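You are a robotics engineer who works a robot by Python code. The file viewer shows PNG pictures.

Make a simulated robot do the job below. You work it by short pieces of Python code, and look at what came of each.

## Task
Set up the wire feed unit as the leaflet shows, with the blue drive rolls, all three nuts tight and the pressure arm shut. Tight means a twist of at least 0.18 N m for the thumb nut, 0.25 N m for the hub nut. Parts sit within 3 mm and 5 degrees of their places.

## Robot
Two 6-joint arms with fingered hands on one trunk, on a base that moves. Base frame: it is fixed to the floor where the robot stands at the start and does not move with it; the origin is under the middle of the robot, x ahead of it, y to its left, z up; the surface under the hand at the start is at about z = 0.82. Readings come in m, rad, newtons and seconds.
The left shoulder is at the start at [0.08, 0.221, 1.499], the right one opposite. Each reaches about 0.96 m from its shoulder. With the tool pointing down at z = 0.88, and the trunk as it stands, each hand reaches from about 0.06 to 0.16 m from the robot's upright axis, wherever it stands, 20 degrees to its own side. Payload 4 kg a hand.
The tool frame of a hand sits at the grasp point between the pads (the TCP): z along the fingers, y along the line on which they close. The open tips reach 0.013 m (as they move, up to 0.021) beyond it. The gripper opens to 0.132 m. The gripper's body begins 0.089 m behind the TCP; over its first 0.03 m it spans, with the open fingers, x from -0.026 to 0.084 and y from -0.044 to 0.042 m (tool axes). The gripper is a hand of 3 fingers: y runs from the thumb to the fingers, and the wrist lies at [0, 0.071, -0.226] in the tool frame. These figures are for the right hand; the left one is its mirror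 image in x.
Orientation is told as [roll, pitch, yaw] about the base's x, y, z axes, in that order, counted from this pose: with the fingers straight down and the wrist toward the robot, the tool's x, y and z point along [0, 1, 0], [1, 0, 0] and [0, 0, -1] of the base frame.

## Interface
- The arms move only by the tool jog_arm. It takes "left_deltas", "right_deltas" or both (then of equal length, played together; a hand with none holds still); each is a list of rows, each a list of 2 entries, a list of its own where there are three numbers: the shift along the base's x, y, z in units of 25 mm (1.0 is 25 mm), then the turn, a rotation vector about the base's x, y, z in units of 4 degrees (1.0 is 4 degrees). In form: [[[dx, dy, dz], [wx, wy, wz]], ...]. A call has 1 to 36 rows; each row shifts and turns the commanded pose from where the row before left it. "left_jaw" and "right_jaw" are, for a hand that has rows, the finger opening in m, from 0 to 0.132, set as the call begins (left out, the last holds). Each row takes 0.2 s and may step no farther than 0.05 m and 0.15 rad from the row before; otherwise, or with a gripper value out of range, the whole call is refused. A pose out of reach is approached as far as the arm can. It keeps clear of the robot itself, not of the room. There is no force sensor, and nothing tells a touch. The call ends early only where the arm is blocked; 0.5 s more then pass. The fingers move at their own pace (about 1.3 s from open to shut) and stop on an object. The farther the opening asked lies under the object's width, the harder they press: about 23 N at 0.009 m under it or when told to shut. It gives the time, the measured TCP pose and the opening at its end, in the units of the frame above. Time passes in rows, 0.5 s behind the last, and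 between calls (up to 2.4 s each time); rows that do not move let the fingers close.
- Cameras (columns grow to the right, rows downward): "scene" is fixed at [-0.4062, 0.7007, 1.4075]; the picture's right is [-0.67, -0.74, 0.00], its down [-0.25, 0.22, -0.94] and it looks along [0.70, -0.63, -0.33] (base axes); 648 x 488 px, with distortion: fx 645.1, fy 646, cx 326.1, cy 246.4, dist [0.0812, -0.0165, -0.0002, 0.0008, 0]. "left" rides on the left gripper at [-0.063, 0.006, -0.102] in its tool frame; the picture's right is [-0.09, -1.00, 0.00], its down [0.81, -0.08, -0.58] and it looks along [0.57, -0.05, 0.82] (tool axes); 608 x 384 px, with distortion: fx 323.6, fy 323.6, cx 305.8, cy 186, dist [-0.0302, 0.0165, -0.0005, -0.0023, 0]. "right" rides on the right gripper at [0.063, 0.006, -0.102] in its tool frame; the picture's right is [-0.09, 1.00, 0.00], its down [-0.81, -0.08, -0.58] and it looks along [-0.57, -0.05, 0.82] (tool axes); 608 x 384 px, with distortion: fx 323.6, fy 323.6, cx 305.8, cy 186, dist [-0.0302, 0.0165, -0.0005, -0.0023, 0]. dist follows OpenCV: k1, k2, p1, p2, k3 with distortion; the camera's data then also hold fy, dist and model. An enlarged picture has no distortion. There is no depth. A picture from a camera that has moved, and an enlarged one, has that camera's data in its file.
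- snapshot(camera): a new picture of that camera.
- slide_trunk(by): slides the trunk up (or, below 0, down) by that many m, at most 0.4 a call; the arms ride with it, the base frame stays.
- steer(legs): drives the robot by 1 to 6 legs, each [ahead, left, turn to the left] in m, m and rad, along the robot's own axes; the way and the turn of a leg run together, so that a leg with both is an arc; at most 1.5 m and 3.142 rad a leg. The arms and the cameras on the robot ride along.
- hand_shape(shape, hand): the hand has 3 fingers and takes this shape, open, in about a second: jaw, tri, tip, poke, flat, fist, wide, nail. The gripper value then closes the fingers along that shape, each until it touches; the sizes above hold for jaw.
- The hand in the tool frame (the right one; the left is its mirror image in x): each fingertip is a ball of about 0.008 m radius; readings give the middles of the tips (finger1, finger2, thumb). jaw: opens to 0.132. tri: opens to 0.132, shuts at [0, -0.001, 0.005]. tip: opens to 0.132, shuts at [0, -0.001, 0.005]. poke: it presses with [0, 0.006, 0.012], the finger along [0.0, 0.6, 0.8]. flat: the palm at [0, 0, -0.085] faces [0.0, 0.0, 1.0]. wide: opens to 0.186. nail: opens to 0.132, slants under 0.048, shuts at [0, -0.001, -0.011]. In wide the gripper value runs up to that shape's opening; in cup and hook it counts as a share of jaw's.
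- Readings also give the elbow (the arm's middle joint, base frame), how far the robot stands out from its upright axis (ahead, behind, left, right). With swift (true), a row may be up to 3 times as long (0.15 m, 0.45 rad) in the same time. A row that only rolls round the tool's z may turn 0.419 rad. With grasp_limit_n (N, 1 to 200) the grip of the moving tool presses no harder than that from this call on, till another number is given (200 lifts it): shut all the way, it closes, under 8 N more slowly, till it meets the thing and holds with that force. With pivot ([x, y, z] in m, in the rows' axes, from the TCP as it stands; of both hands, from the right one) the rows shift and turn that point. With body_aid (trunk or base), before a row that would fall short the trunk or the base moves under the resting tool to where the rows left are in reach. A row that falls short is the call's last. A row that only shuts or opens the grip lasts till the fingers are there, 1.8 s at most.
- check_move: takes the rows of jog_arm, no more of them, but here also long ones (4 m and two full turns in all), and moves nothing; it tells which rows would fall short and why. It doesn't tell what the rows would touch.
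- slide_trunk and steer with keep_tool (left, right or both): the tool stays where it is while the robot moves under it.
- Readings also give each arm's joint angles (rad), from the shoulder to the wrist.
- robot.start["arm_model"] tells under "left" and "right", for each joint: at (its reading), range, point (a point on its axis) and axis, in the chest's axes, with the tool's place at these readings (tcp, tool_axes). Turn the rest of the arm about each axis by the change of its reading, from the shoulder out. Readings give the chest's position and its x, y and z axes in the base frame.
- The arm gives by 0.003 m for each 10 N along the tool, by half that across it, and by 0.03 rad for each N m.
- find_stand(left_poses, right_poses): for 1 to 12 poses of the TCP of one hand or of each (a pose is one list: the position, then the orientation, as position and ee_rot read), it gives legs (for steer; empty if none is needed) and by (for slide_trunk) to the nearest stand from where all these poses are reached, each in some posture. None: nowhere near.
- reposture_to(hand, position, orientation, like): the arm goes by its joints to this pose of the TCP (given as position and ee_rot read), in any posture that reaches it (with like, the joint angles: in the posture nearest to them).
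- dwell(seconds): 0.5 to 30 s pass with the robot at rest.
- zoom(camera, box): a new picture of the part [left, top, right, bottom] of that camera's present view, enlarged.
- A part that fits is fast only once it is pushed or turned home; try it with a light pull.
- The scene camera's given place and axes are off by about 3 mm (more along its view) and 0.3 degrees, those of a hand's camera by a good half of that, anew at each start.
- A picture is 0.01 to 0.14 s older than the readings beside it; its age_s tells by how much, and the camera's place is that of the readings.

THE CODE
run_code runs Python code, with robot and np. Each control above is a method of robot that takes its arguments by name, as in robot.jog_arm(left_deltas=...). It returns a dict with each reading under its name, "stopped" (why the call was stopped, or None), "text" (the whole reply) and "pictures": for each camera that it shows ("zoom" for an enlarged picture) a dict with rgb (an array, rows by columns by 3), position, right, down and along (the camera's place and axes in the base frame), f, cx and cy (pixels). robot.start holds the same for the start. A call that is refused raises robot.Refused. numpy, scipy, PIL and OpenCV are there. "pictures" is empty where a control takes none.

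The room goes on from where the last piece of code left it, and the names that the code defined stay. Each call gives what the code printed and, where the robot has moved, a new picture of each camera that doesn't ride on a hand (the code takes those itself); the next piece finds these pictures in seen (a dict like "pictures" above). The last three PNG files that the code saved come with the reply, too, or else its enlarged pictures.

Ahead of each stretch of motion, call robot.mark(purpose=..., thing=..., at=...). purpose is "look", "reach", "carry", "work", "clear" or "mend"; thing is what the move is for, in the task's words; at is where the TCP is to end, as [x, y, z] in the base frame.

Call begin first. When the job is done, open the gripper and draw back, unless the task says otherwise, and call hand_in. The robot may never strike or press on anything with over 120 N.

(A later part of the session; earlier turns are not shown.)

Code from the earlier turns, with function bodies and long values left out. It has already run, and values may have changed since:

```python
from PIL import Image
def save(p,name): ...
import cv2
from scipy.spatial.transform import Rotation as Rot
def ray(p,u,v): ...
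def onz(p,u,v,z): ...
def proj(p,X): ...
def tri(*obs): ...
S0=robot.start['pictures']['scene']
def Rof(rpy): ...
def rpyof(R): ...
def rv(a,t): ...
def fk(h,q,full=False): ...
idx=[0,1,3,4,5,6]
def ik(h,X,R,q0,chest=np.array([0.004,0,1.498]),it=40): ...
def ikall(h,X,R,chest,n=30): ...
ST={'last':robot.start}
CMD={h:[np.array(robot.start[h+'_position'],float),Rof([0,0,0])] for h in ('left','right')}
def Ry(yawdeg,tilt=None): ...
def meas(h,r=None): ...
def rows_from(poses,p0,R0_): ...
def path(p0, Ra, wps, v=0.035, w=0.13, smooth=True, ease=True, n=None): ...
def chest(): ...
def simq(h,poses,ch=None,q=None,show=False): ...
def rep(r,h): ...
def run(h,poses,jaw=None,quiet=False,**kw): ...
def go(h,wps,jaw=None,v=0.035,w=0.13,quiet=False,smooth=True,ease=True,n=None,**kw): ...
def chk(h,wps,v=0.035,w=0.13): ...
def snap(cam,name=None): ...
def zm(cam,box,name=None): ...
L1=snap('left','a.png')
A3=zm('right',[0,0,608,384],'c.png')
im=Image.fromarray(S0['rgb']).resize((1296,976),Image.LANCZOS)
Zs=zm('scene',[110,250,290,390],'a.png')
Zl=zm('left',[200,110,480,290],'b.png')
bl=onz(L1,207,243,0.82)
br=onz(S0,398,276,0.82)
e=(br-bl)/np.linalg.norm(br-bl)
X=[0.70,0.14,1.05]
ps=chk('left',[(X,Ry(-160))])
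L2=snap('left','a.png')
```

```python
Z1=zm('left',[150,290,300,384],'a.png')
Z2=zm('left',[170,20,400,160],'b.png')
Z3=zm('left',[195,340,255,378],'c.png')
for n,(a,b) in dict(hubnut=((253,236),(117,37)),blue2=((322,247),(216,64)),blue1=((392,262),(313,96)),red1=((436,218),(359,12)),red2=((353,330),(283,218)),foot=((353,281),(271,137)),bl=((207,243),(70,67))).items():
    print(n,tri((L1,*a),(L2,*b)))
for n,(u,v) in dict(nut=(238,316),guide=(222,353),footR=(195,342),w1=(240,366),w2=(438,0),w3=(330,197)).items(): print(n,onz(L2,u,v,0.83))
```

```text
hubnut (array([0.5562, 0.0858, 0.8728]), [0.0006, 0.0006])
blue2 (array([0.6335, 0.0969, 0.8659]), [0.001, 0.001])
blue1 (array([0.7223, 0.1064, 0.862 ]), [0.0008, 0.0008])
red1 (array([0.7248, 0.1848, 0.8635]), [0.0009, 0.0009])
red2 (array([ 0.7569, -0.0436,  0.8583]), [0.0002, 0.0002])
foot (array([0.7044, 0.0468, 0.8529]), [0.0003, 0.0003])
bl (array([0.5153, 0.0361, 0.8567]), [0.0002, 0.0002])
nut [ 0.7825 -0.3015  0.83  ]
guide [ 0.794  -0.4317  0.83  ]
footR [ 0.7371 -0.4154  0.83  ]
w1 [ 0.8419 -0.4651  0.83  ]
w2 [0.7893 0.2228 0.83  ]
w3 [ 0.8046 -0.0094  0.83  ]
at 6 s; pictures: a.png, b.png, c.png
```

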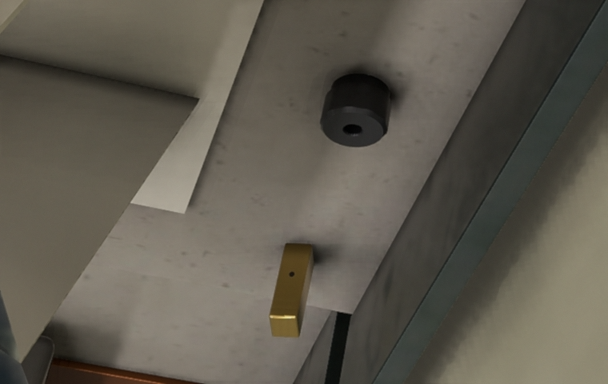

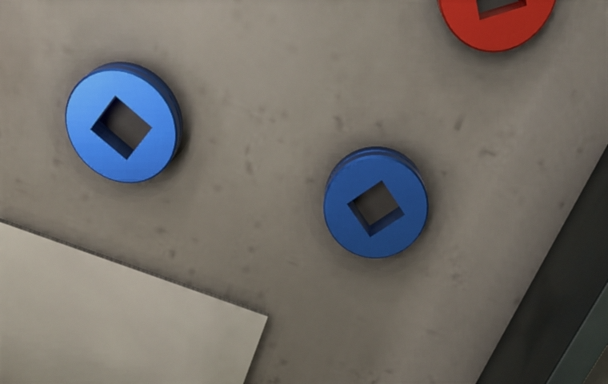

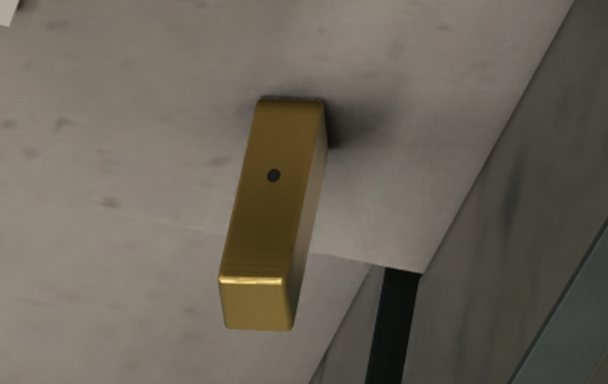

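```python
def big(p,box,s,name,pts=None):
    l,t,r_,b=box
    im=cv2.resize(p['rgb'][t:b,l:r_],None,fx=s,fy=s,interpolation=cv2.INTER_CUBIC).copy()
    if pts is not None:
        for u,v in pts: cv2.drawMarker(im,(int(round((u-l+.5)*s-.5)),int(round((v-t+.5)*s-.5))),(255,0,255),cv2.MARKER_CROSS,9,1)
    Image.fromarray(im).save(name)
big(L1,(0,0,608,384),2,'a.png'); big(L2,(0,0,608,384),2,'b.png')
Zt=zm('scene',[380,90,560,260],'c.png')
print({k:v for k,v in Zt.items() if k!='rgb'}); print({k:v for k,v in L2.items() if k!='rgb'});print({k:v for k,v in Z2.items() if k!='rgb'})
p,R=meas('left'); print(R.T@(L2['position']-p), R.T@L2['right'],R.T@L2['down'],R.T@L2['along'])
```

```text
{'position': array([-0.4062,  0.7007,  1.4075]), 'right': array([-0.6706, -0.7418,  0.    ]), 'down': array([-0.2463,  0.2227, -0.9433]), 'along': array([ 0.6997, -0.6326, -0.332 ]), 'f': 1862.1, 'cx': -87.3, 'cy': 448.3, 'age_s': 0.074}
{'position': array([0.6725, 0.1966, 1.1541]), 'right': array([0.9023, 0.4311, 0.0004]), 'down': array([ 0.3534, -0.7401,  0.5721]), 'along': array([ 0.2469, -0.5161, -0.8202]), 'f': 323.6, 'cx': 305.8, 'cy': 186.0, 'fy': 323.6, 'dist': array([-0.0302,  0.0165, -0.0005, -0.0023,  0.    ]), 'model': 'radial', 'age_s': 0.037}
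{'position': array([0.6725, 0.1966, 1.1541]), 'right': array([0.9023, 0.4311, 0.0004]), 'down': array([ 0.3534, -0.7401,  0.5721]), 'along': array([ 0.2469, -0.5161, -0.8202]), 'f': 848.6, 'cx': 357.9, 'cy': 445.7, 'age_s': 0.037}
[-0.0626  0.0074 -0.102 ] [-0.093  -0.9957  0.0002] [ 0.8132 -0.0761 -0.577 ] [ 0.5745 -0.0535  0.8168]
at 6 s; pictures: a.png, b.png, c.png
```

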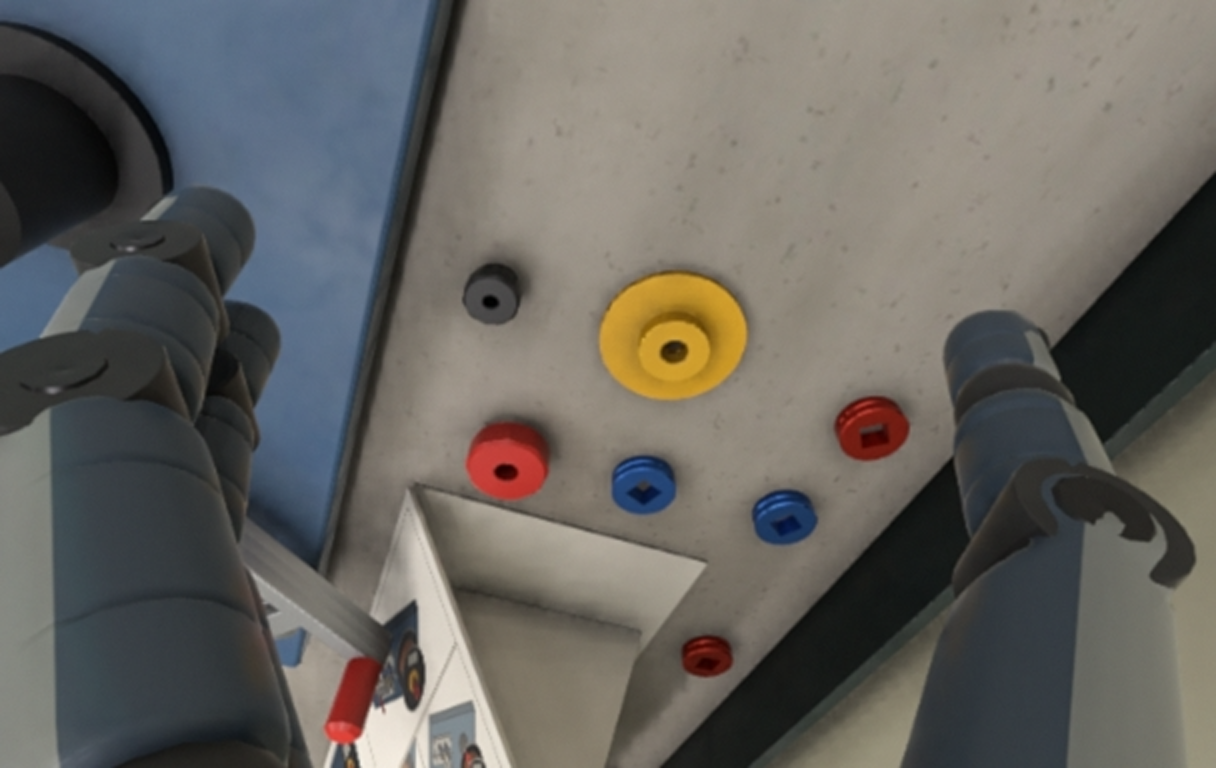

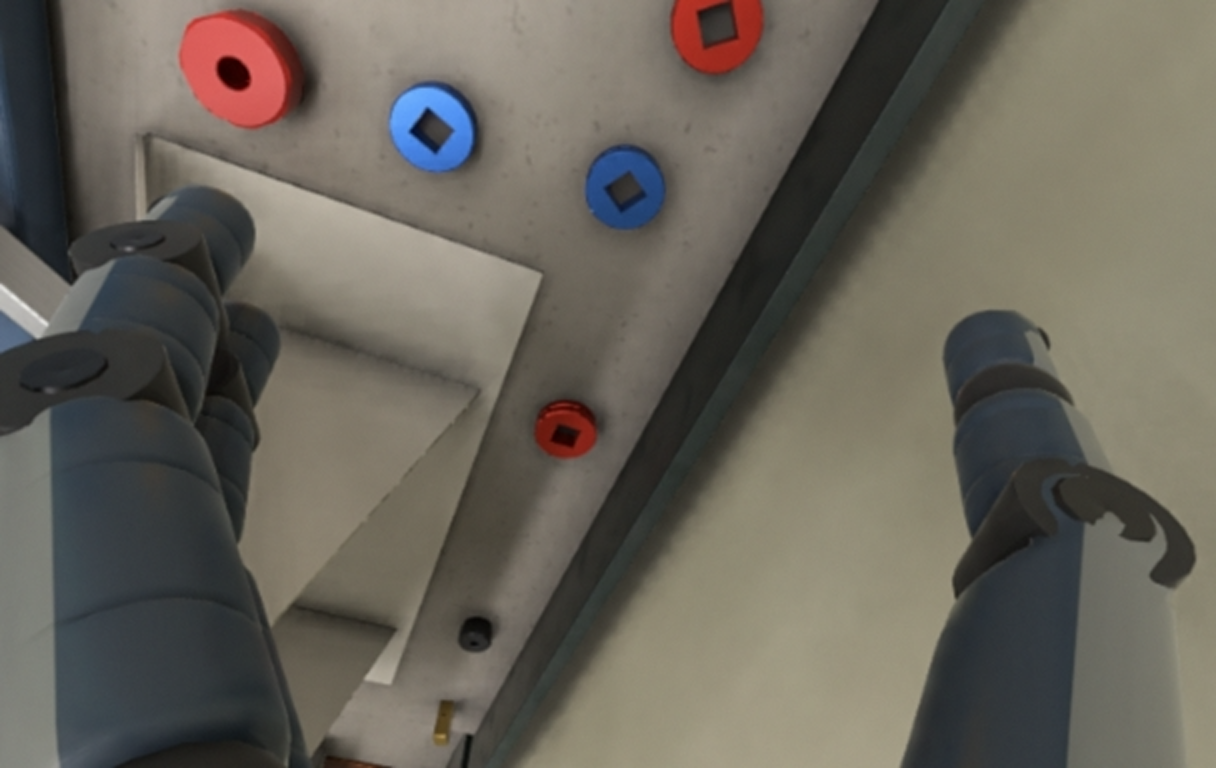

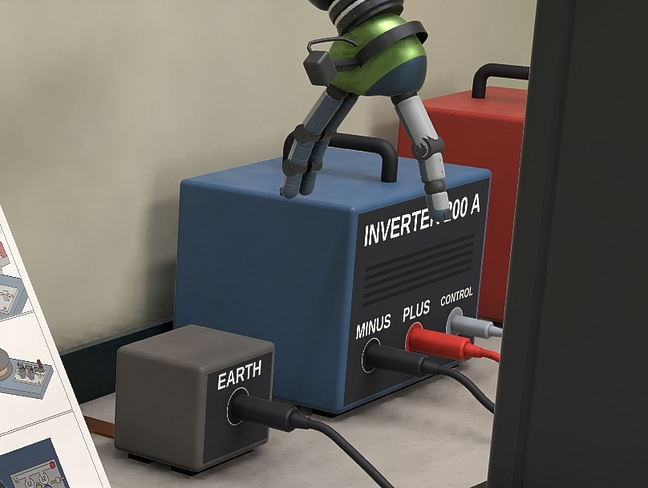

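```python
from scipy.optimize import least_squares
OBS=[]
def cam_of(p): return 'scene' if np.linalg.norm(np.array(p['position'])-S0['position'])<1e-3 else p['_cam']
def add(p,cam,pts,s=1,off=(0,0),sig=1.0):
    p['_cam']=cam
    for n,(u,v) in pts.items(): OBS.append((p,cam,n,(u+.5)/s-.5+off[0],(v+.5)/s-.5+off[1],sig/s))
def pid(p): return tuple(np.round(np.r_[p['position'],p['along']],4))
CAL={c:np.zeros(6) for c in('scene','left','right')}; PERR={}
def corr(p,cam=None,cal=None,pe=None):
    cam=cam or p['_cam']; c=(CAL[cam] if cal is None else cal)+(PERR.get(pid(p),0) if pe is None else pe)
    R=np.array([p['right'],p['down'],p['along']],float).T
    U,_,Vt=np.linalg.svd(R);R=U@Vt
    q=dict(p); q['position']=np.array(p['position'])+R@c[:3]; R2=R@Rot.from_rotvec(c[3:]).as_matrix()
    q['right'],q['down'],q['along']=R2.T; return q
PT={}; CONS=[]
def ba(show=True):
    names=sorted({o[2] for o in OBS}); names=[n for n in names if len({pid(o[0]) for o in OBS if o[2]==n})>1]
    ob=[o for o in OBS if o[2] in names]
    pids=sorted({pid(o[0]) for o in ob if o[1]!='scene'})
    X0=[PT[n] if n in PT else tri(*[(o[0],o[3],o[4]) for o in ob if o[2]==n])[0] for n in names]
    cams=['scene','left','right']
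    x0=np.r_[np.concatenate([CAL[c] for c in cams]),np.concatenate([PERR.get(k,np.zeros(6)) for k in pids]),np.concatenate(X0)]
    sg={'scene':np.r_[.003,.003,.006,[.0052]*3],'left':np.r_[.0018,.0018,.003,[.003]*3],'right':np.r_[.0018,.0018,.003,[.003]*3]}; sp=np.r_[[.0006]*3,[.002]*3]
    pics={}
    for o in ob: pics.setdefault(id(o[0]),[]).append(o)
    def f(x,det=False):
        C={c:x[6*i:6*i+6] for i,c in enumerate(cams)}; E={k:x[18+6*i:24+6*i] for i,k in enumerate(pids)}
        P=dict(zip(names,x[18+6*len(pids):].reshape(-1,3))); res=[];dd=[]
        for os_ in pics.values():
            p,cam=os_[0][:2]; q=corr(p,cam,C[cam],E.get(pid(p),np.zeros(6)))
            uv=proj(q,[P[o[2]] for o in os_]); e=(uv-np.array([[o[3],o[4]] for o in os_]))/np.array([[o[5]] for o in os_])
            res.append(e.ravel()); dd+=[(cam,o[2],ee.round(1)) for o,ee in zip(os_,e) if np.abs(ee).max()>2]
        res+= [C[c]/sg[c] for c in cams]+[E[k]/sp for k in pids]+[np.atleast_1d(c(P)) for c in CONS]
        if det: return C,E,P,dd
        return np.concatenate(res)
    s=least_squares(f,x0,x_scale=0.001,loss='soft_l1',f_scale=2.0)
    C,E,P,dd=f(s.x,True); CAL.update(C);PERR.update(E);PT.update(P)
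    if show:
        print('cost',round(s.cost,1),dd)
        for c in cams: print(c,(C[c][:3]*1000).round(1),np.degrees(C[c][3:]).round(2))
        for n in names: print(' ',n,P[n])
add(Zs,'scene',dict(blk=(320,324),yel=(215,277),hubnut=(422,238),blue2=(333,213),blue1=(236,174),red1=(112,209),red2=(411,97),foot=(339,171)))
add(Zl,'left',dict(blk=(102,88),yel=(295,140),hubnut=(118,267),blue2=(264.5,289.5),blue1=(414,324),red1=(510,229),foot=(331,364)))
add(L1,'left',dict(red2=(707,663),bl=(415,484),prop=(640,632)),s=2,sig=1.5)
add(L2,'left',dict(hubnut=(233,73),blue2=(433,130),blue1=(626,190),red1=(717,23),red2=(566,436),foot=(542,273),bl=(147,134),prop=(477,389)),s=2,sig=1.2)
CONS.append(lambda P:[(P[a][2]-P['blue1'][2])/.0005 for a in('blue2','red1','red2')])
ba()
```

```text
cost 4.8 []
scene [-0.2 -0.8  0.3] [ 0.28 -0.12  0.05]
left [-0.1 -0.2  0.5] [ 0.04 -0.03 -0.04]
right [0. 0. 0.] [-0. -0.  0.]
  bl [0.5152 0.035  0.8526]
  blk [0.5143 0.1766 0.8681]
  blue1 [0.7209 0.1081 0.8636]
  blue2 [0.6336 0.0958 0.8637]
  foot [0.7035 0.0483 0.8537]
  hubnut [0.5556 0.0865 0.8729]
  prop [ 0.697  -0.0343  0.8561]
  red1 [0.7242 0.1859 0.8636]
  red2 [ 0.7542 -0.0383  0.8635]
  yel [0.6014 0.188  0.8665]
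at 6 s; pictures: none, as the robot has not moved
```

```python
ZT=0.851
cS=corr(S0,'scene'); cL2=corr(L2); cL1=corr(L1); cZ1=corr(Z1,'left'); cZ3=corr(Z3,'left'); cZt=corr(Zt,'scene')
print('nut top',onz(cZ1,352,129,ZT+.018),'nut bottom back',onz(cZ1,360,74,ZT))
print('guide foot',onz(cZ3,259,98,ZT),onz(cZ3,324,99,ZT),onz(cZ3,329,148,ZT))
print('footR',onz(cZ1,184,213,ZT+.002),'prop2',onz(cZ1,198,98,ZT+.002))
print('wall',onz(cZ1,350,313,ZT),onz(cZ1,524,0,ZT),onz(cL2,438,0,ZT))
print('table end',onz(cZ3,421,272,ZT),onz(cZ3,30,200,ZT))
bl=PT['bl']; br=onz(cZ1,184,213,ZT+.002)+PT['bl']-PT['foot']; print('br',br,onz(cS,398,276,ZT))
e=(br-bl)/np.linalg.norm(br-bl); print(e)
for P,(u,v) in ((bl,(209,181)),(br,(353,152))):
    o,d=ray(cS,u,v); t=((P-o)@e)/(d@e); print('top',o+d*t)
def height(p,base,u,v):
    o,d=ray(p,u,v); t=((base-o)[:2]@d[:2])/(d[:2]@d[:2]); return (o+d*t)
for n,(b,t) in dict(invFL=((344,412),(358,208)),invBL=((174,335),(182,180)),earthFL=((196,472),(206,368)),earthBL=((114,445),(118,350)),earthFR=((270,443),(274,341))).items():
    B=onz(cZt,*b,ZT+.005); print(n,B,height(cZt,B,*t))
B=onz(cZ3,259,98,ZT); print('guide top',height(cZ3,B,219,280)); B=onz(cZ3,324,99,ZT); print(height(cZ3,B,287,281))
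Zu=zm('scene',[260,250,420,370],'a.png'); Zsp=zm('scene',[370,230,520,350],'b.png'); Zh=zm('scene',[190,290,300,400],'c.png')
for n,(u,v) in dict(baseFL=(249,448),baseBL=(155,388),baseFR=(433,343),edge1=(250,486),edge2=(505,335)).items(): print(n,onz(cS,u,v,ZT))
B=onz(cS,249,448,ZT);print(height(cS,B,248,429))
```

```text
nut top [ 0.7719 -0.2562  0.869 ] nut bottom back [ 0.7692 -0.2484  0.851 ]
guide foot [ 0.7796 -0.3802  0.851 ] [ 0.7903 -0.3755  0.851 ] [ 0.7962 -0.3914  0.851 ]
footR [ 0.7325 -0.3721  0.853 ] prop2 [ 0.7163 -0.2877  0.853 ]
wall [ 0.8252 -0.4275  0.851 ] [ 0.8089 -0.1794  0.851 ] [0.781 0.221 0.851]
table end [ 0.826  -0.4275  0.851 ] [ 0.7518 -0.4333  0.851 ]
br [ 0.5441 -0.3854  0.8519] [ 0.5207 -0.3582  0.851 ]
[ 0.0688 -0.9976 -0.0017]
top [0.6636 0.0448 1.1157]
top [ 0.6929 -0.3756  1.1145]
invFL [ 0.5793 -0.7424  0.856 ] [ 0.5808 -0.7414  1.054 ]
invBL [ 0.8676 -0.8318  0.856 ] [ 0.8669 -0.8324  1.0275]
earthFL [ 0.5652 -0.5061  0.856 ] [ 0.5621 -0.5086  0.9508]
earthBL [ 0.662  -0.5071  0.856 ] [ 0.6617 -0.5074  0.9458]
earthFR [ 0.5702 -0.6165  0.856 ] [ 0.572  -0.6151  0.9524]
guide top [ 0.7797 -0.3802  0.8825]
[ 0.7903 -0.3755  0.8825]
baseFL [0.2296 0.2727 0.851 ]
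baseBL [0.4583 0.2936 0.851 ]
baseFR [ 0.2553 -0.1582  0.851 ]
edge1 [0.1661 0.3163 0.851 ]
edge2 [ 0.1865 -0.2839  0.851 ]
[0.2298 0.2729 0.8814]
at 6 s; pictures: a.png, b.png, c.png
```

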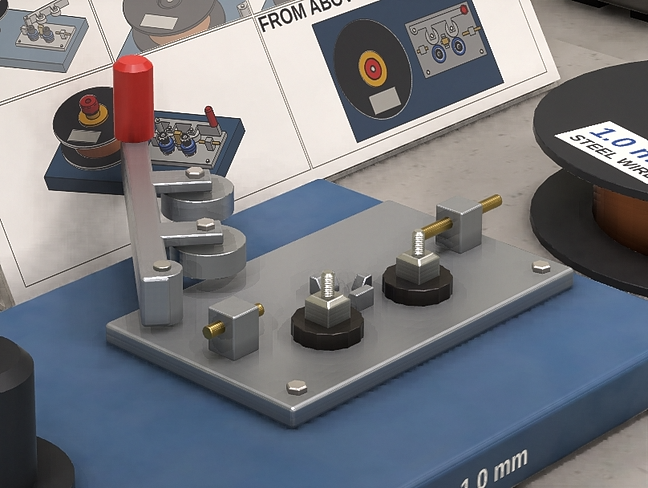

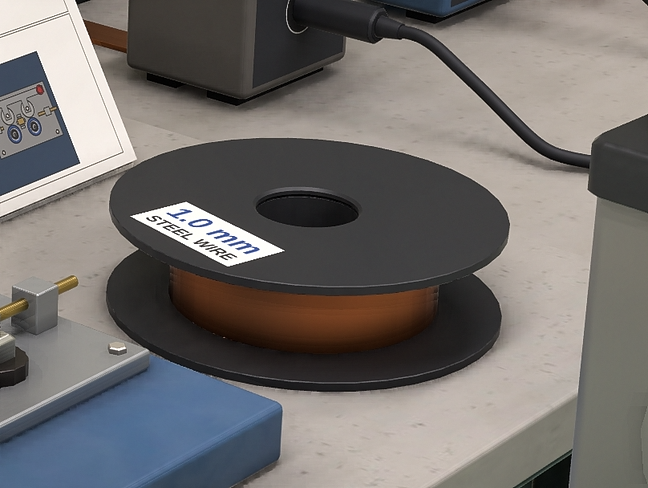

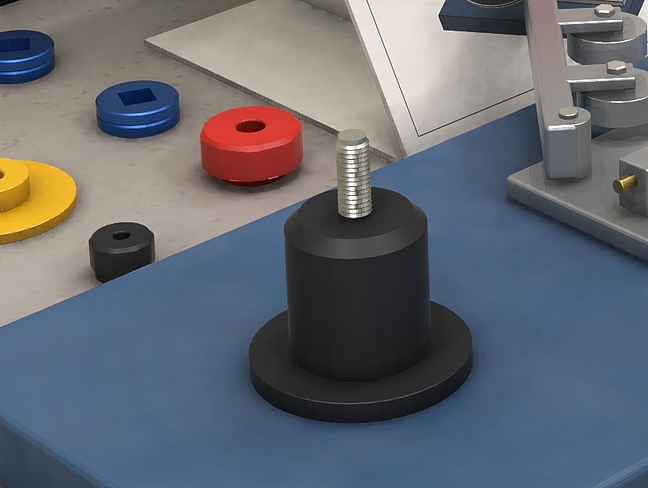

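```python
def chestR(r=None):
    r=r or ST['last']; return np.array(r['chest axes'],float).T
def armpts(h,r=None):
    r=r or ST['last']; x,R,P,A=fk(h,r[h+'_joint angles'],True); C=chestR(r); c=np.array(r['chest position'])
    return C@x+c,[C@p+c for p in P],[C@a for a in A]
Za=zm('scene',[105,60,335,240]); c=corr(Za,'scene')
x,P,A=armpts('left'); p,R=meas('left')
W=p+R@[0,0.071,-0.226]
print(x,p,W,P,A)
pts=proj(c,[p,W]+P[3:]); print(pts, 'px per cm',Za['f']/((W-c['position'])@c['along'])/100)
big(Za,(0,0,648,488),2,'a.png',pts)
Zb=zm('scene',[430,20,540,180]); c=corr(Zb,'scene'); x,P,A=armpts('right'); p,R=meas('right'); W=p+R@[0,0.071,-0.226]
pts=proj(c,[p,W]+P[4:]); print(pts,'px per cm',Zb['f']/((W-c['position'])@c['along'])/100)
big(Zb,(0,0,648,488),2,'b.png',pts)
```

```text
[0.6954 0.1403 1.054 ] [0.7008 0.141  1.0517] [0.6346 0.1152 1.2777] [array([0.0798, 0.2181, 1.6025]), array([0.0798, 0.2183, 1.4989]), array([0.1365, 0.2078, 1.4023]), array([0.3008, 0.177 , 1.1965]), array([0.4146, 0.1555, 1.1988]), array([0.629 , 0.1148, 1.2794]), array([0.6712, 0.1306, 1.2259])] [array([ 0.0001, -0.0018,  1.    ]), array([-0.186 , -0.9825, -0.0017]), array([0., 0., 0.]), array([-0.186 , -0.9825, -0.0017]), array([-0.9216,  0.175 , -0.3465]), array([-0.0575, -0.9443, -0.3241]), array([-0.6037, -0.2257,  0.7645])]
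[[152.9328 427.7289]
 [208.4348 107.6573]
 [446.6399 334.7849]
 [354.918  289.2982]
 [213.1854 105.6811]
 [165.9986 183.851 ]] px per cm 15.407503790381476
[[327.1221 417.1619]
 [274.8286 128.357 ]
 [356.6485  55.6058]
 [280.5271 125.1926]
 [322.032  197.0721]] px per cm 12.343053467560646
at 6 s; pictures: a.png, b.png
```

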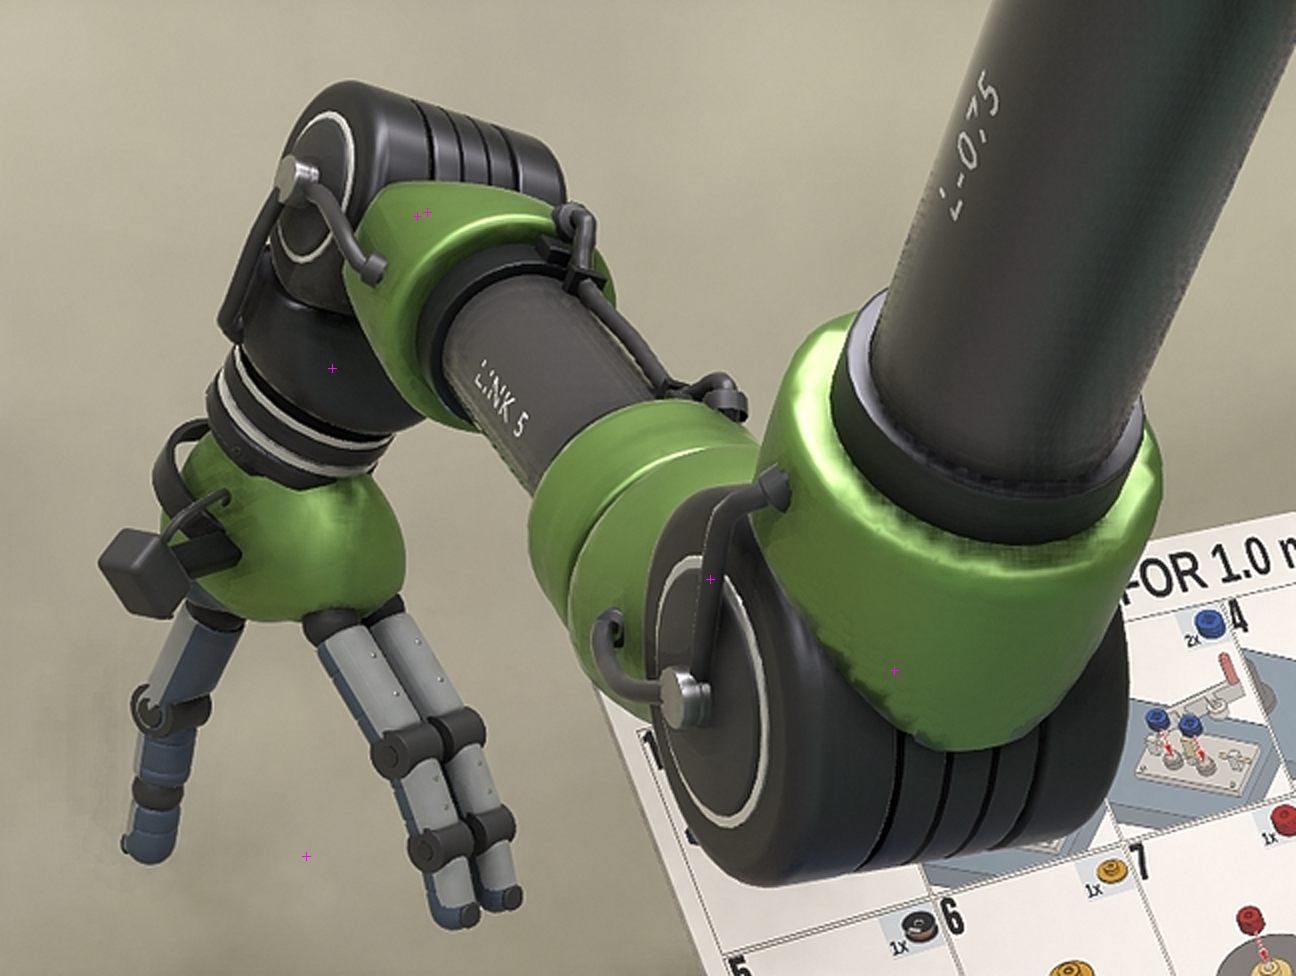

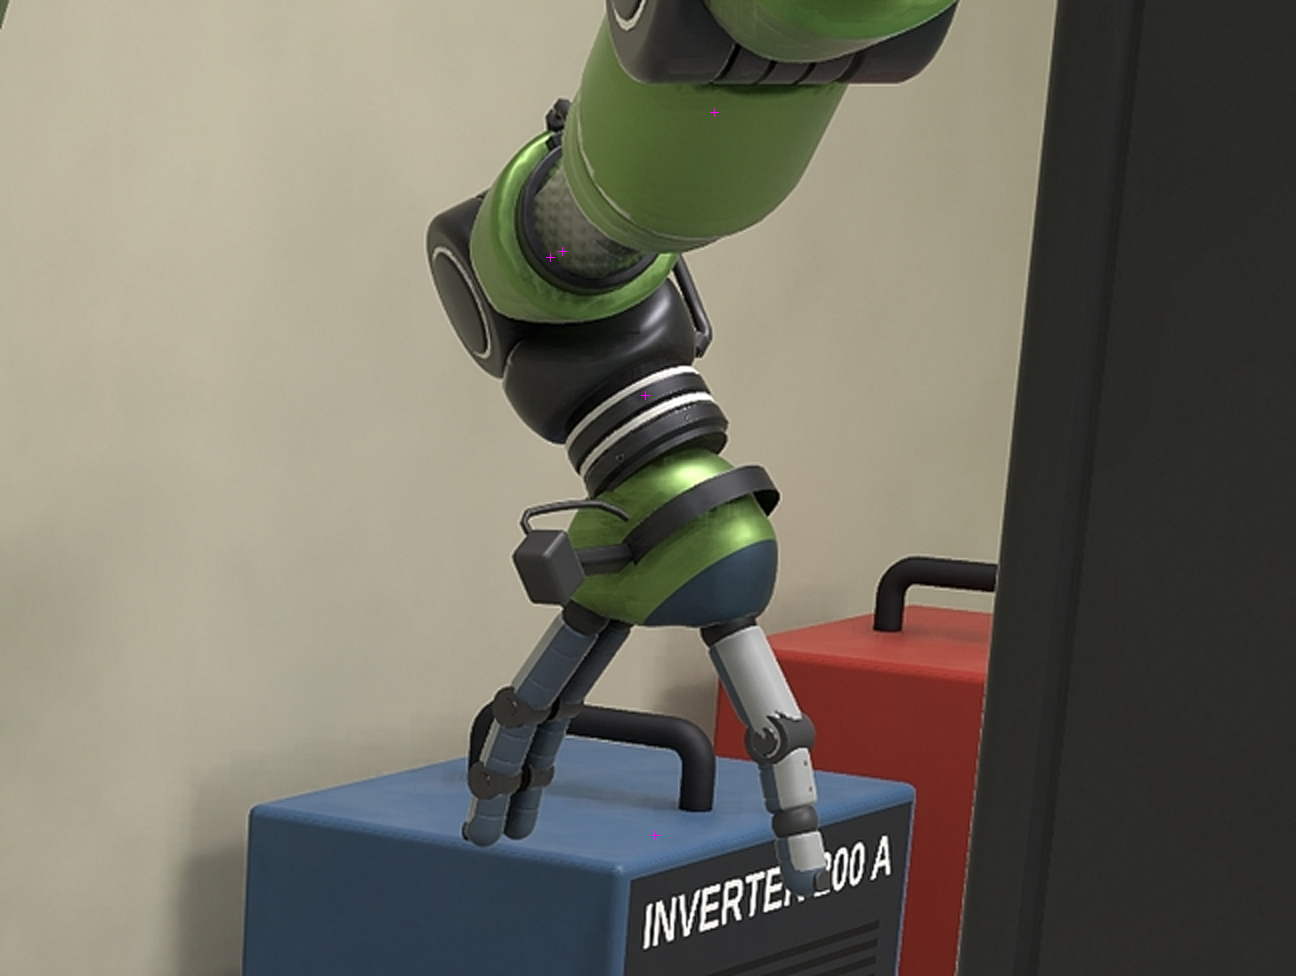

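```python
cR0=corr(A3,'right')
print('edge right table',onz(cR0,10,0,ZT),onz(cR0,230,384,ZT))
print('earth',onz(cR0,418,47,ZT+.1),onz(cR0,552,27,ZT+.1),'inv',onz(cR0,392,135,ZT+.01))
B=onz(cZ1,524,0,ZT); 
ang=np.radians(3.9); ex=np.array([np.cos(ang),np.sin(ang),0]); ey=np.array([-np.sin(ang),np.cos(ang),0]); ez=np.array([0,0,1.])
wall0=B@ex
def onplane(p,u,v,n,c):
    o,d=ray(p,u,v); return o+d*(c-o@n)/(d@n)
t=onplane(cZ1,373,384,ex,wall0); print('splash top',t, onz(cZ1,412,384,t[2])@ex-wall0)
print('splash top S',onplane(cS,0,316,ex,wall0))
print('prop slope',[onplane(cZ1,u,v,ey,PT['prop']@ey) for u,v in[(132,204),(16,375)]])
def sbox(P,c,Rm,h):
    q=np.abs((P-c)@Rm)-h; return np.linalg.norm(np.maximum(q,0),axis=1)+np.minimum(q.max(1),0)
RT=np.array([ex,ey,ez]).T
tl=np.array([0.6636,0.0448,1.1157]); up=(tl-bl)/np.linalg.norm(tl-bl); nl=np.cross(ey,up)
BOX={'leaf':((bl+br)/2+(tl-bl)/2,np.array([nl,ey,up]).T,np.array([.004,.212,.152])),
 'splash':(ex*(wall0+.02)+ez*(ZT+.03),RT,np.array([.02,3,.032])),
 'wall':(ex*(wall0+.12)+ez*1.5,RT,np.array([.1,3,2])),
 'table':(ex*.5+ez*(ZT-.05),RT,np.array([.335,3,.05])),
 'earth':(np.array([.617,-.56,ZT+.05]),RT,np.array([.055,.058,.052])),
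 'inv':(np.array([.73,-.85,ZT+.1]),RT,np.array([.16,.112,.105])),
 'invh':(np.array([.73,-.85,ZT+.22]),RT,np.array([.09,.02,.04])),
 'spool':(np.array([.36,-.32,ZT+.03]),RT,np.array([.09,.09,.03])),
 'unit':(np.array([.357,.067,ZT+.03]),RT,np.array([.115,.217,.035])),
 'hub':(np.array([.35,.17,ZT+.07]),RT,np.array([.03,.03,.07])),
 'handle':(np.array([.51,-.03,ZT+.07]),RT,np.array([.015,.015,.065]))}
PROP=np.array([ [0.7163,-0.2877,0.853]+t*(np.array([0.664,-0.291,1.06])-[0.7163,-0.2877,0.853]) for t in np.linspace(0,1,15)])
def spheres(h,q,op=0.04):
    x,R,P,A=fk(h,q,True); s=1 if h=='right' else -1; S=[]
    T=lambda v:x+R@np.array(v)
    for t in (.3,.5,.7,.85): S.append((P[1]+(P[3]-P[1])*t,.05,'upper'))
    for t in (-.03,.03): S.append((P[3]+A[3]*t,.058,'elbow'))
    S.append(((P[3]+P[4])/2,.048,'fore')); S.append((P[4],.045,'fore'))
    for t in (.2,.35,.5,.65): S.append((P[4]+(P[5]-P[4])*t,.036,'fore'))
    S.append((P[4]+(P[5]-P[4])*.8,.043,'collar'))
    for t in (-.02,.02): S.append((P[5]+A[5]*t,.042,'wrist'))
    S.append((P[5]*.35+P[6]*.65,.04,'link6')); S.append((P[6]-A[6]*.03,.034,'flange'))
    S+= [(T([0,-.012,-.115]),.032,'palm'),(T([0,.012,-.115]),.032,'palm'),(T([s*.07,.006,-.11]),.019,'cam')]
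    for xx,sg in ((.012,1),(-.012,1),(0,-1)):
        S+=[(T([xx,sg*(op/2+.008),.005]),.008,'tip'),(T([xx,sg*(op/2+.014),-.018]),.011,'f'),(T([xx,sg*(op/4+.031),-.045]),.012,'f'),(T([xx,sg*(op/8+.028),-.07]),.011,'f')]
    return S
def clear(h,q,ch,hd=0,op=.04,det=False,skip=()):
    S=spheres(h,q,op); C=rv([0,0,1],hd); P=np.array([s[0] for s in S])@C.T+ch; r=np.array([s[1] for s in S]); out=[]
    tipf=np.array([s[2] in('tip','f') for s in S])
    for n,b in BOX.items():
        if n in skip: continue
        d=sbox(P,*b)-r
        d=d+tipf*(0.03 if n=='table' else 0.01)
        i=d.argmin(); out.append((round(d[i],4),n,S[i][2]))
    d=np.linalg.norm(P[:,None]-PROP[None],axis=2).min(1)-r-.003; i=d.argmin(); out.append((round(d[i],4),'prop',S[i][2]))
    out.sort(); return out[:4] if det else out[0][0]
def ikb(h,X,R,q0,ch,hd=0):
    C=rv([0,0,1],hd); return ik(h,C.T@(np.array(X)-ch),C.T@R,q0,np.zeros(3))
def Rlean(yaw,lean,tx=0):
    # lean about the closing line; + puts the wrist toward tool +x
    return Ry(yaw)@rv([1,0,0],np.radians(tx))@rv([0,1,0],-np.radians(lean))
NUT2=np.array([.771,-.257,.864]); GUIDE=np.array([.788,-.386,.876])
import itertools,time
for h,bys,leans in (('right',(-.25,-.35,-.45,-.55),(25,35,45,50)),('left',(-.7,-.8,-.9),(45,55,60))):
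  for by in bys:
    best=[]
    for cz,yaw,lean in itertools.product((1.2,1.28,1.36),(176,184,192,200,208),leans):
        ch=np.array([-by*0.068,by,cz]); R=Rlean(yaw,lean)
        q,e,m=ikb(h,NUT2,R,[0,.8,0,.8,1.0 if h=='right' else -1,-1,2. if h=='right' else -2],ch)
        if e>1e-3: continue
        best.append((clear(h,q,ch,det=True),cz,yaw,lean,q[idx].round(2),round(m,2)))
    best.sort(key=lambda a:-a[0][0][0]); print(h,by)
    for b in best[:3]: print('   ',[(float(a),b_,c) for a,b_,c in b[0][:3]],b[1:])
```

```text
edge right table [ 0.2666 -0.6235  0.851 ] [ 0.2953 -1.3868  0.851 ]
earth [ 0.6095 -0.6752  0.951 ] [ 0.6963 -0.6709  0.951 ] inv [ 0.6189 -0.7866  0.861 ]
splash top [ 0.8206 -0.351   0.9126] 0.014451152094896003
splash top S [0.7679 0.4211 0.9118]
prop slope [array([ 0.6879, -0.0349,  1.032 ]), array([ 0.6794, -0.0355,  1.0608])]
right -0.25
    [(0.0048, 'leaf', 'wrist'), (0.0051, 'prop', 'f'), (0.0052, 'splash', 'f')] (1.28, 176, 50, array([-0.08,  0.64,  1.06,  0.7 , -0.86,  3.4 ]), np.float64(-0.4))
    [(0.0048, 'leaf', 'collar'), (0.0051, 'prop', 'f'), (0.0052, 'splash', 'f')] (1.36, 176, 50, array([-0.08,  0.67,  0.76,  0.89, -0.68,  3.13]), np.float64(-0.13))
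    [(0.0, 'splash', 'f'), (0.0062, 'leaf', 'collar'), (0.0123, 'prop', 'f')] (1.28, 184, 45, array([-0.08,  0.72,  0.95,  0.72, -0.94,  3.24]), np.float64(-0.24))
right -0.35
    [(0.0051, 'prop', 'f'), (0.0052, 'splash', 'f'), (0.0062, 'leaf', 'wrist')] (1.36, 176, 50, array([-0.24,  0.72,  0.67,  0.8 , -0.53,  3.27]), np.float64(-0.27))
    [(0.0033, 'leaf', 'wrist'), (0.0051, 'prop', 'f'), (0.0052, 'splash', 'f')] (1.28, 176, 50, array([-0.24,  0.67,  1.  ,  0.56, -0.74,  3.56]), np.float64(-0.56))
    [(0.0025, 'leaf', 'wrist'), (0.0051, 'prop', 'f'), (0.0052, 'splash', 'f')] (1.2, 176, 50, array([-0.24,  0.7 ,  1.19,  0.47, -0.93,  3.71]), np.float64(-0.7))
right -0.45
    [(0.0024, 'leaf', 'wrist'), (0.0051, 'prop', 'f'), (0.0052, 'splash', 'f')] (1.28, 176, 50, array([-0.4 ,  0.77,  0.81,  0.43, -0.6 ,  3.72]), np.float64(-0.72))
    [(0.0, 'splash', 'f'), (0.0028, 'earth', 'fore'), (0.0112, 'leaf', 'wrist')] (1.2, 184, 45, array([-0.39,  0.88,  0.9 ,  0.42, -0.86,  3.64]), np.float64(-0.64))
    [(0.0, 'splash', 'f'), (0.0121, 'leaf', 'wrist'), (0.0123, 'prop', 'f')] (1.28, 184, 45, array([-0.39,  0.89,  0.65,  0.55, -0.64,  3.48]), np.float64(-0.48))
right -0.55
    [(0.0019, 'leaf', 'wrist'), (0.0051, 'prop', 'f'), (0.0052, 'splash', 'f')] (1.2, 176, 50, array([-0.54,  0.95,  0.71,  0.19, -0.62,  4.  ]), np.float64(-1.0))
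    [(0.0, 'splash', 'f'), (0.0109, 'leaf', 'wrist'), (0.0123, 'prop', 'f')] (1.2, 184, 45, array([-0.53,  1.11,  0.45,  0.36, -0.6 ,  3.7 ]), np.float64(-0.7))
    [(0.0, 'splash', 'f'), (0.0111, 'table', 'cam'), (0.0124, 'prop', 'f')] (1.2, 184, 50, array([-0.51,  1.06,  0.49,  0.49, -0.57,  3.65]), np.float64(-0.64))
left -0.7
    [(0.0055, 'splash', 'f'), (0.0058, 'prop', 'f'), (0.0109, 'spool', 'elbow')] (1.28, 176, 55, array([ 0.08,  0.53,  1.2 , -0.77, -0.87, -3.42]), np.float64(-0.42))
    [(0.0055, 'splash', 'f'), (0.0058, 'prop', 'f'), (0.0169, 'leaf', 'collar')] (1.36, 176, 55, array([ 0.08,  0.55,  0.93, -0.96, -0.7 , -3.16]), np.float64(-0.16))
    [(0.0043, 'earth', 'wrist'), (0.005, 'prop', 'f'), (0.0058, 'splash', 'f')] (1.36, 176, 60, array([ 0.06,  0.56,  0.86, -1.13, -0.69, -3.04]), np.float64(-0.04))
left -0.8
    [(0.0055, 'splash', 'f'), (0.0058, 'prop', 'f'), (0.017, 'earth', 'wrist')] (1.36, 176, 55, array([ 0.25,  0.59,  0.86, -0.85, -0.55, -3.3 ]), np.float64(-0.3))
    [(0.0048, 'earth', 'fore'), (0.0055, 'splash', 'f'), (0.0058, 'prop', 'f')] (1.28, 176, 55, array([ 0.25,  0.56,  1.15, -0.62, -0.74, -3.59]), np.float64(-0.59))
    [(0.0037, 'earth', 'wrist'), (0.005, 'prop', 'f'), (0.0058, 'splash', 'f')] (1.36, 176, 60, array([ 0.23,  0.59,  0.8 , -1.07, -0.53, -3.14]), np.float64(-0.14))
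left -0.9
    [(0.0055, 'splash', 'f'), (0.0058, 'prop', 'f'), (0.0171, 'earth', 'wrist')] (1.36, 176, 55, array([ 0.42,  0.72,  0.63, -0.82, -0.36, -3.38]), np.float64(-0.38))
    [(0.0041, 'earth', 'wrist'), (0.005, 'prop', 'f'), (0.0058, 'splash', 'f')] (1.36, 176, 60, array([ 0.4 ,  0.73,  0.56, -1.17, -0.33, -3.08]), np.float64(-0.07))
    [(0.0, 'splash', 'f'), (0.0114, 'leaf', 'wrist'), (0.0123, 'prop', 'f')] (1.28, 184, 45, array([ 0.42,  0.76,  0.88, -0.45, -0.73, -3.6 ]), np.float64(-0.6))
at 6 s; pictures: none, as the robot has not moved
```

```python
X=[0.42,0.25,1.24]
ps=chk('left',[(X,Ry(-150))])
q,_,_=simq('left',ps); print(q, clear('left',q,np.array([.03,-.45,1.25]),det=True))
robot.mark(purpose='clear',thing='left hand clear of the leaflet',at=X)
run('left',ps,jaw=0.05)
print(ST['last']['left_fingertips'])
L3=snap('left','a.png')
Za=zm('scene',[20,0,260,180],'b.png')
zm('scene',[262,172,312,222],'c.png');
```

```text
12 (array([-0.0136,  0.283 ,  0.    ,  2.5569, -0.412 , -2.1771, -2.9576]), np.float64(-0.17), np.float64(0.0))
left hand would fall short: row 10, 11, 12 (row 10: joint 5 at its end (1 is at the shoulder); short by 0.012 m and 0.017 rad; the last pose is in reach with the trunk moved by 0.05 m; with body_aid the robot looks for a place from which the rows are in reach)
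left fingertips at the last pose, as now bent (base frame): [[0.35, 0.223, 1.235], [0.362, 0.202, 1.235], [0.485, 0.287, 1.236]]
[-0.0136  0.283   0.      2.5569 -0.412  -2.1771 -2.9576] [(np.float64(-0.039), 'spool', 'elbow'), (np.float64(-0.0132), 'unit', 'elbow'), (np.float64(-0.0076), 'table', 'elbow'), (np.float64(0.117), 'leaf', 'tip')]
t=8.8 left p=[0.4675 0.2322 1.2077] rpy=[   0.23    0.4  -151.78] open=0.0495 errmm=[ 47.5 -17.8 -32.3] erot=[-0.01 -0.46 -1.78] stop=None chest=[0.0049, -0.0018, 1.498] q=[-0.063  0.258  2.417 -0.386 -2.014 -2.871]
[[-0.0123, 0.0333, 0.0051], [0.0114, 0.033, 0.0052], [0.0, -0.0338, 0.0039]]
at 9 s; pictures: scene, a.png, b.png, c.png
```

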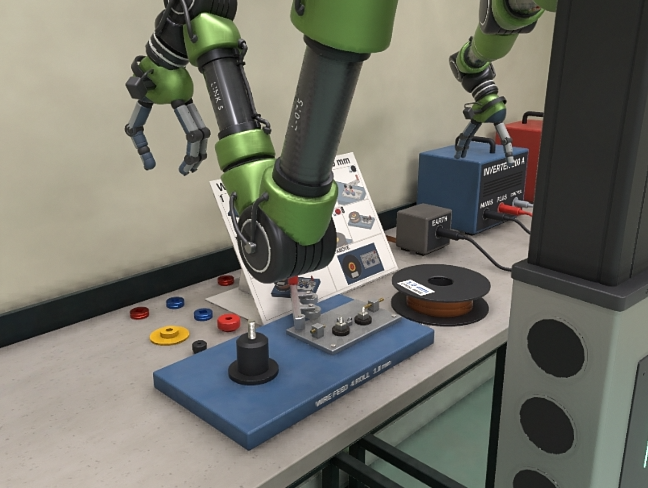

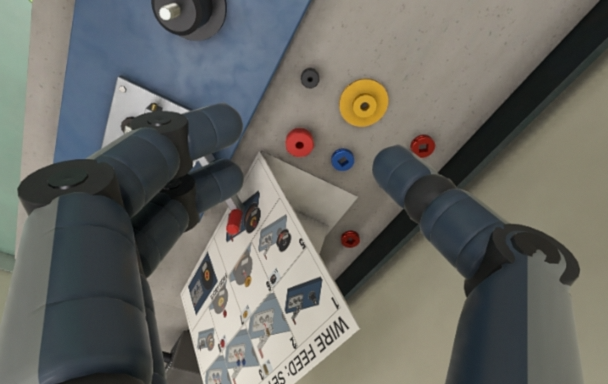

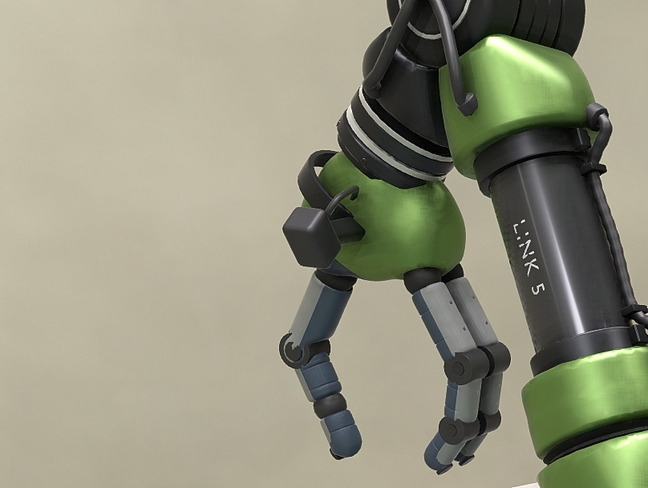

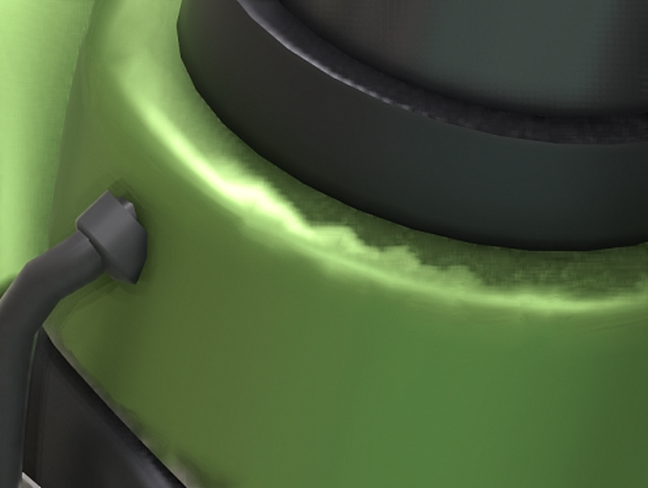

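```python
print(ST['last']['text'])
CMD['left']=[meas('left')[0],Ry(-151.8)]
c=corr(Za,'scene'); p,R=meas('left')
for n,(u,v,xx) in dict(thk=(305,352,0),thj=(329,406,0),tht=(343,443,0),thb=(336,277,0),fk=(472,364,-.012),fj=(458,428,-.012),fb=(423,279,-.012),ft=(441,458,-.012)).items():
    print(n,R.T@(onplane(c,u,v,R[:,0],p@R[:,0]+xx)-p))
Z31=zm('left',[100,0,400,190],'a.png'); Z32=zm('left',[160,150,460,384],'b.png'); Z33=zm('left',[185,270,305,346],'c.png')
```

```text
time_s: 8.8
left_position: [0.4675, 0.2322, 1.2077]
left_ee_rot: [0.004, 0.007, -2.649]
left_opening: 0.0495
left_shape: jaw
left_fingertips: [[-0.0123, 0.0333, 0.0051], [0.0114, 0.033, 0.0052], [0.0, -0.0338, 0.0039]]
left_joint angles: [-0.063, 0.258, 0.0, 2.417, -0.386, -2.014, -2.871]
left_elbow: [0.2132, 0.213, 1.1461]
left hand out of reach, approached as far as the arm can: row 10 (row 10: joint 5 at its end (1 is at the shoulder); short by 0.012 m and 0.017 rad)
right_position: [0.5298, -0.6828, 1.0835]
right_ee_rot: [0.001, 0.004, -0.002]
right_opening: 0.1318
right_shape: jaw
right_fingertips: [[0.0126, 0.0737, 0.0047], [-0.0125, 0.074, 0.0048], [0.0003, -0.0753, 0.0042]]
right_joint angles: [0.728, 1.299, 0.0, 0.021, -0.461, -1.85, -0.735]
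right_elbow: [0.3578, -0.4679, 1.4338]
left joints allow a turn about the tool's z of: [0.175, 0.0]
trunk travel left (down, up): [-0.752, 0.088]
robot x, y, heading: [-0.0024, -0.001, -0.001]
stands out: [0.668, 0.29, 0.312, 0.739]
chest position: [0.0049, -0.0018, 1.498]
chest axes: [[1.0, 0.0, -0.0026], [0.0, 1.0, 0.0013], [0.0026, -0.0013, 1.0]]
thk [ 0.     -0.0552 -0.0444]
thj [-0.     -0.0427 -0.0152]
tht [-0.     -0.0357  0.0052]
thb [ 0.     -0.0308 -0.0864]
fk [-0.012   0.0572 -0.0467]
fj [-0.012   0.0462 -0.0117]
fb [-0.012   0.0311 -0.0895]
ft [-0.012   0.0344  0.0056]
at 9 s; pictures: a.png, b.png, c.png
```

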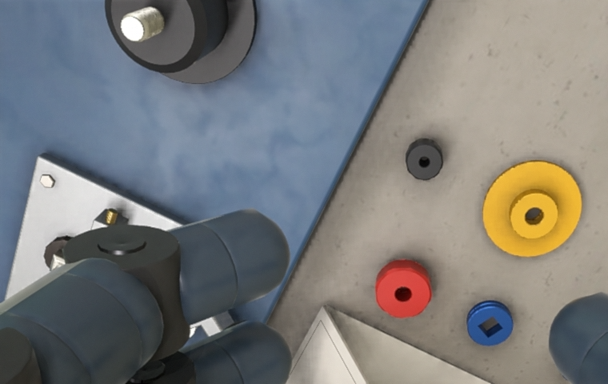

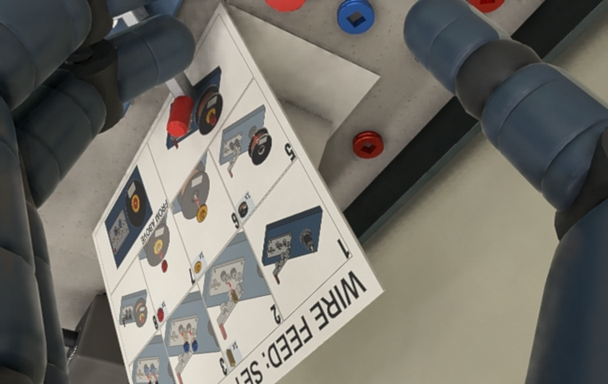

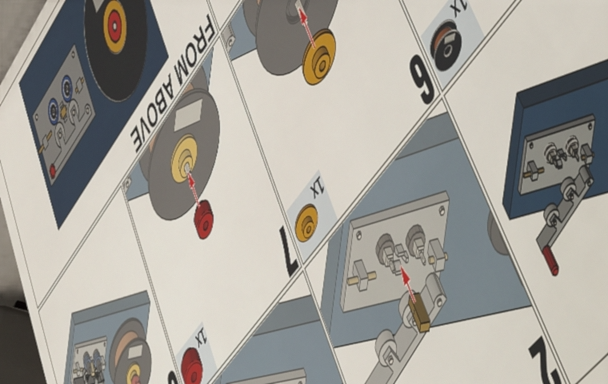

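```python
Zg=zm('scene',[300,320,648,488],'a.png')
for u,v in [(497,350),(492,480)]:
    o,d=ray(cS,u,v); print([ (o+d*(y-o[1])/d[1]).round(3) for y in(-.3,-.35,-.4,-.45)])
for u,v in [(345,440),(440,486),(335,455),(400,486)]: print([onz(cS,u,v,z).round(2) for z in (0,.15,.3)])
add(Z31,'left',dict(blk=(424,162),yel=(534,215),hubnut=(403,293),blue2=(490,327),bl=(326,307),hubtop=(133,27),boltFL=(47,181),plFL=(39,155)))
add(Z32,'left',dict(tl=(383,291),foot=(379,75),red2=(367,148),brr=(93,232),handle=(176,131)))
add(S0,'scene',dict(tl=(209,181)))
add(Zh,'scene',dict(hubtop=(352,135)))
add(Zu,'scene',dict(boltFL=(296,385),plFL=(295,410),handle=(133,59)))
add(L1,'left',dict(handle=(343,733)),s=2,sig=2)
ba()
print(onz(corr(Z32),93,232,ZT+.002))
for pose in ([.771,-.257,.866]+rpyof(Ry(-86)).tolist(),):
    print(robot.find_stand(left_poses=[pose])['text']); print(robot.find_stand(right_poses=[pose])['text'])
```

```text
[array([ 0.21 , -0.3  ,  0.804]), array([ 0.241, -0.35 ,  0.774]), array([ 0.272, -0.4  ,  0.744]), array([ 0.303, -0.45 ,  0.714])]
[array([ 0.196, -0.3  ,  0.512]), array([ 0.227, -0.35 ,  0.467]), array([ 0.257, -0.4  ,  0.422]), array([ 0.287, -0.45 ,  0.378])]
[array([ 1.01, -0.66,  0.  ]), array([ 0.86, -0.52,  0.15]), array([ 0.71, -0.37,  0.3 ])]
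[array([ 0.63, -0.72,  0.  ]), array([ 0.52, -0.57,  0.15]), array([ 0.41, -0.42,  0.3 ])]
[array([ 0.97, -0.58,  0.  ]), array([ 0.82, -0.44,  0.15]), array([ 0.68, -0.3 ,  0.3 ])]
[array([ 0.72, -0.63,  0.  ]), array([ 0.6 , -0.49,  0.15]), array([ 0.48, -0.34,  0.3 ])]
cost 10.9 []
scene [-0.7 -0.2  0.1] [ 0.28 -0.05  0.14]
left [-0.4  0.1  0.6] [-0.02  0.01 -0.1 ]
right [ 0. -0.  0.] [-0. -0.  0.]
  bl [0.5155 0.034  0.8533]
  blk [0.5141 0.1758 0.868 ]
  blue1 [0.721  0.1071 0.8633]
  blue2 [0.6335 0.0948 0.8634]
  boltFL [0.3128 0.0372 0.8929]
  foot [0.7036 0.0472 0.8533]
  handle [ 0.5263 -0.0512  0.956 ]
  hubnut [0.5554 0.0855 0.8727]
  hubtop [0.3476 0.1779 0.9717]
  plFL [0.3023 0.0479 0.8889]
  prop [ 0.6972 -0.0355  0.8561]
  red1 [0.7242 0.185  0.8634]
  red2 [ 0.7544 -0.0398  0.8631]
  tl [0.6625 0.044  1.1158]
  yel [0.6011 0.1874 0.8665]
[ 0.5427 -0.3861  0.853 ]
legs: [[0.0, -0.15, 0.0], [0.0, 0.0, -1.571]]
by: -0.2
legs: [[0.15, -0.075, 0.0]]
by: -0.2
at 9 s; pictures: scene, a.png
```

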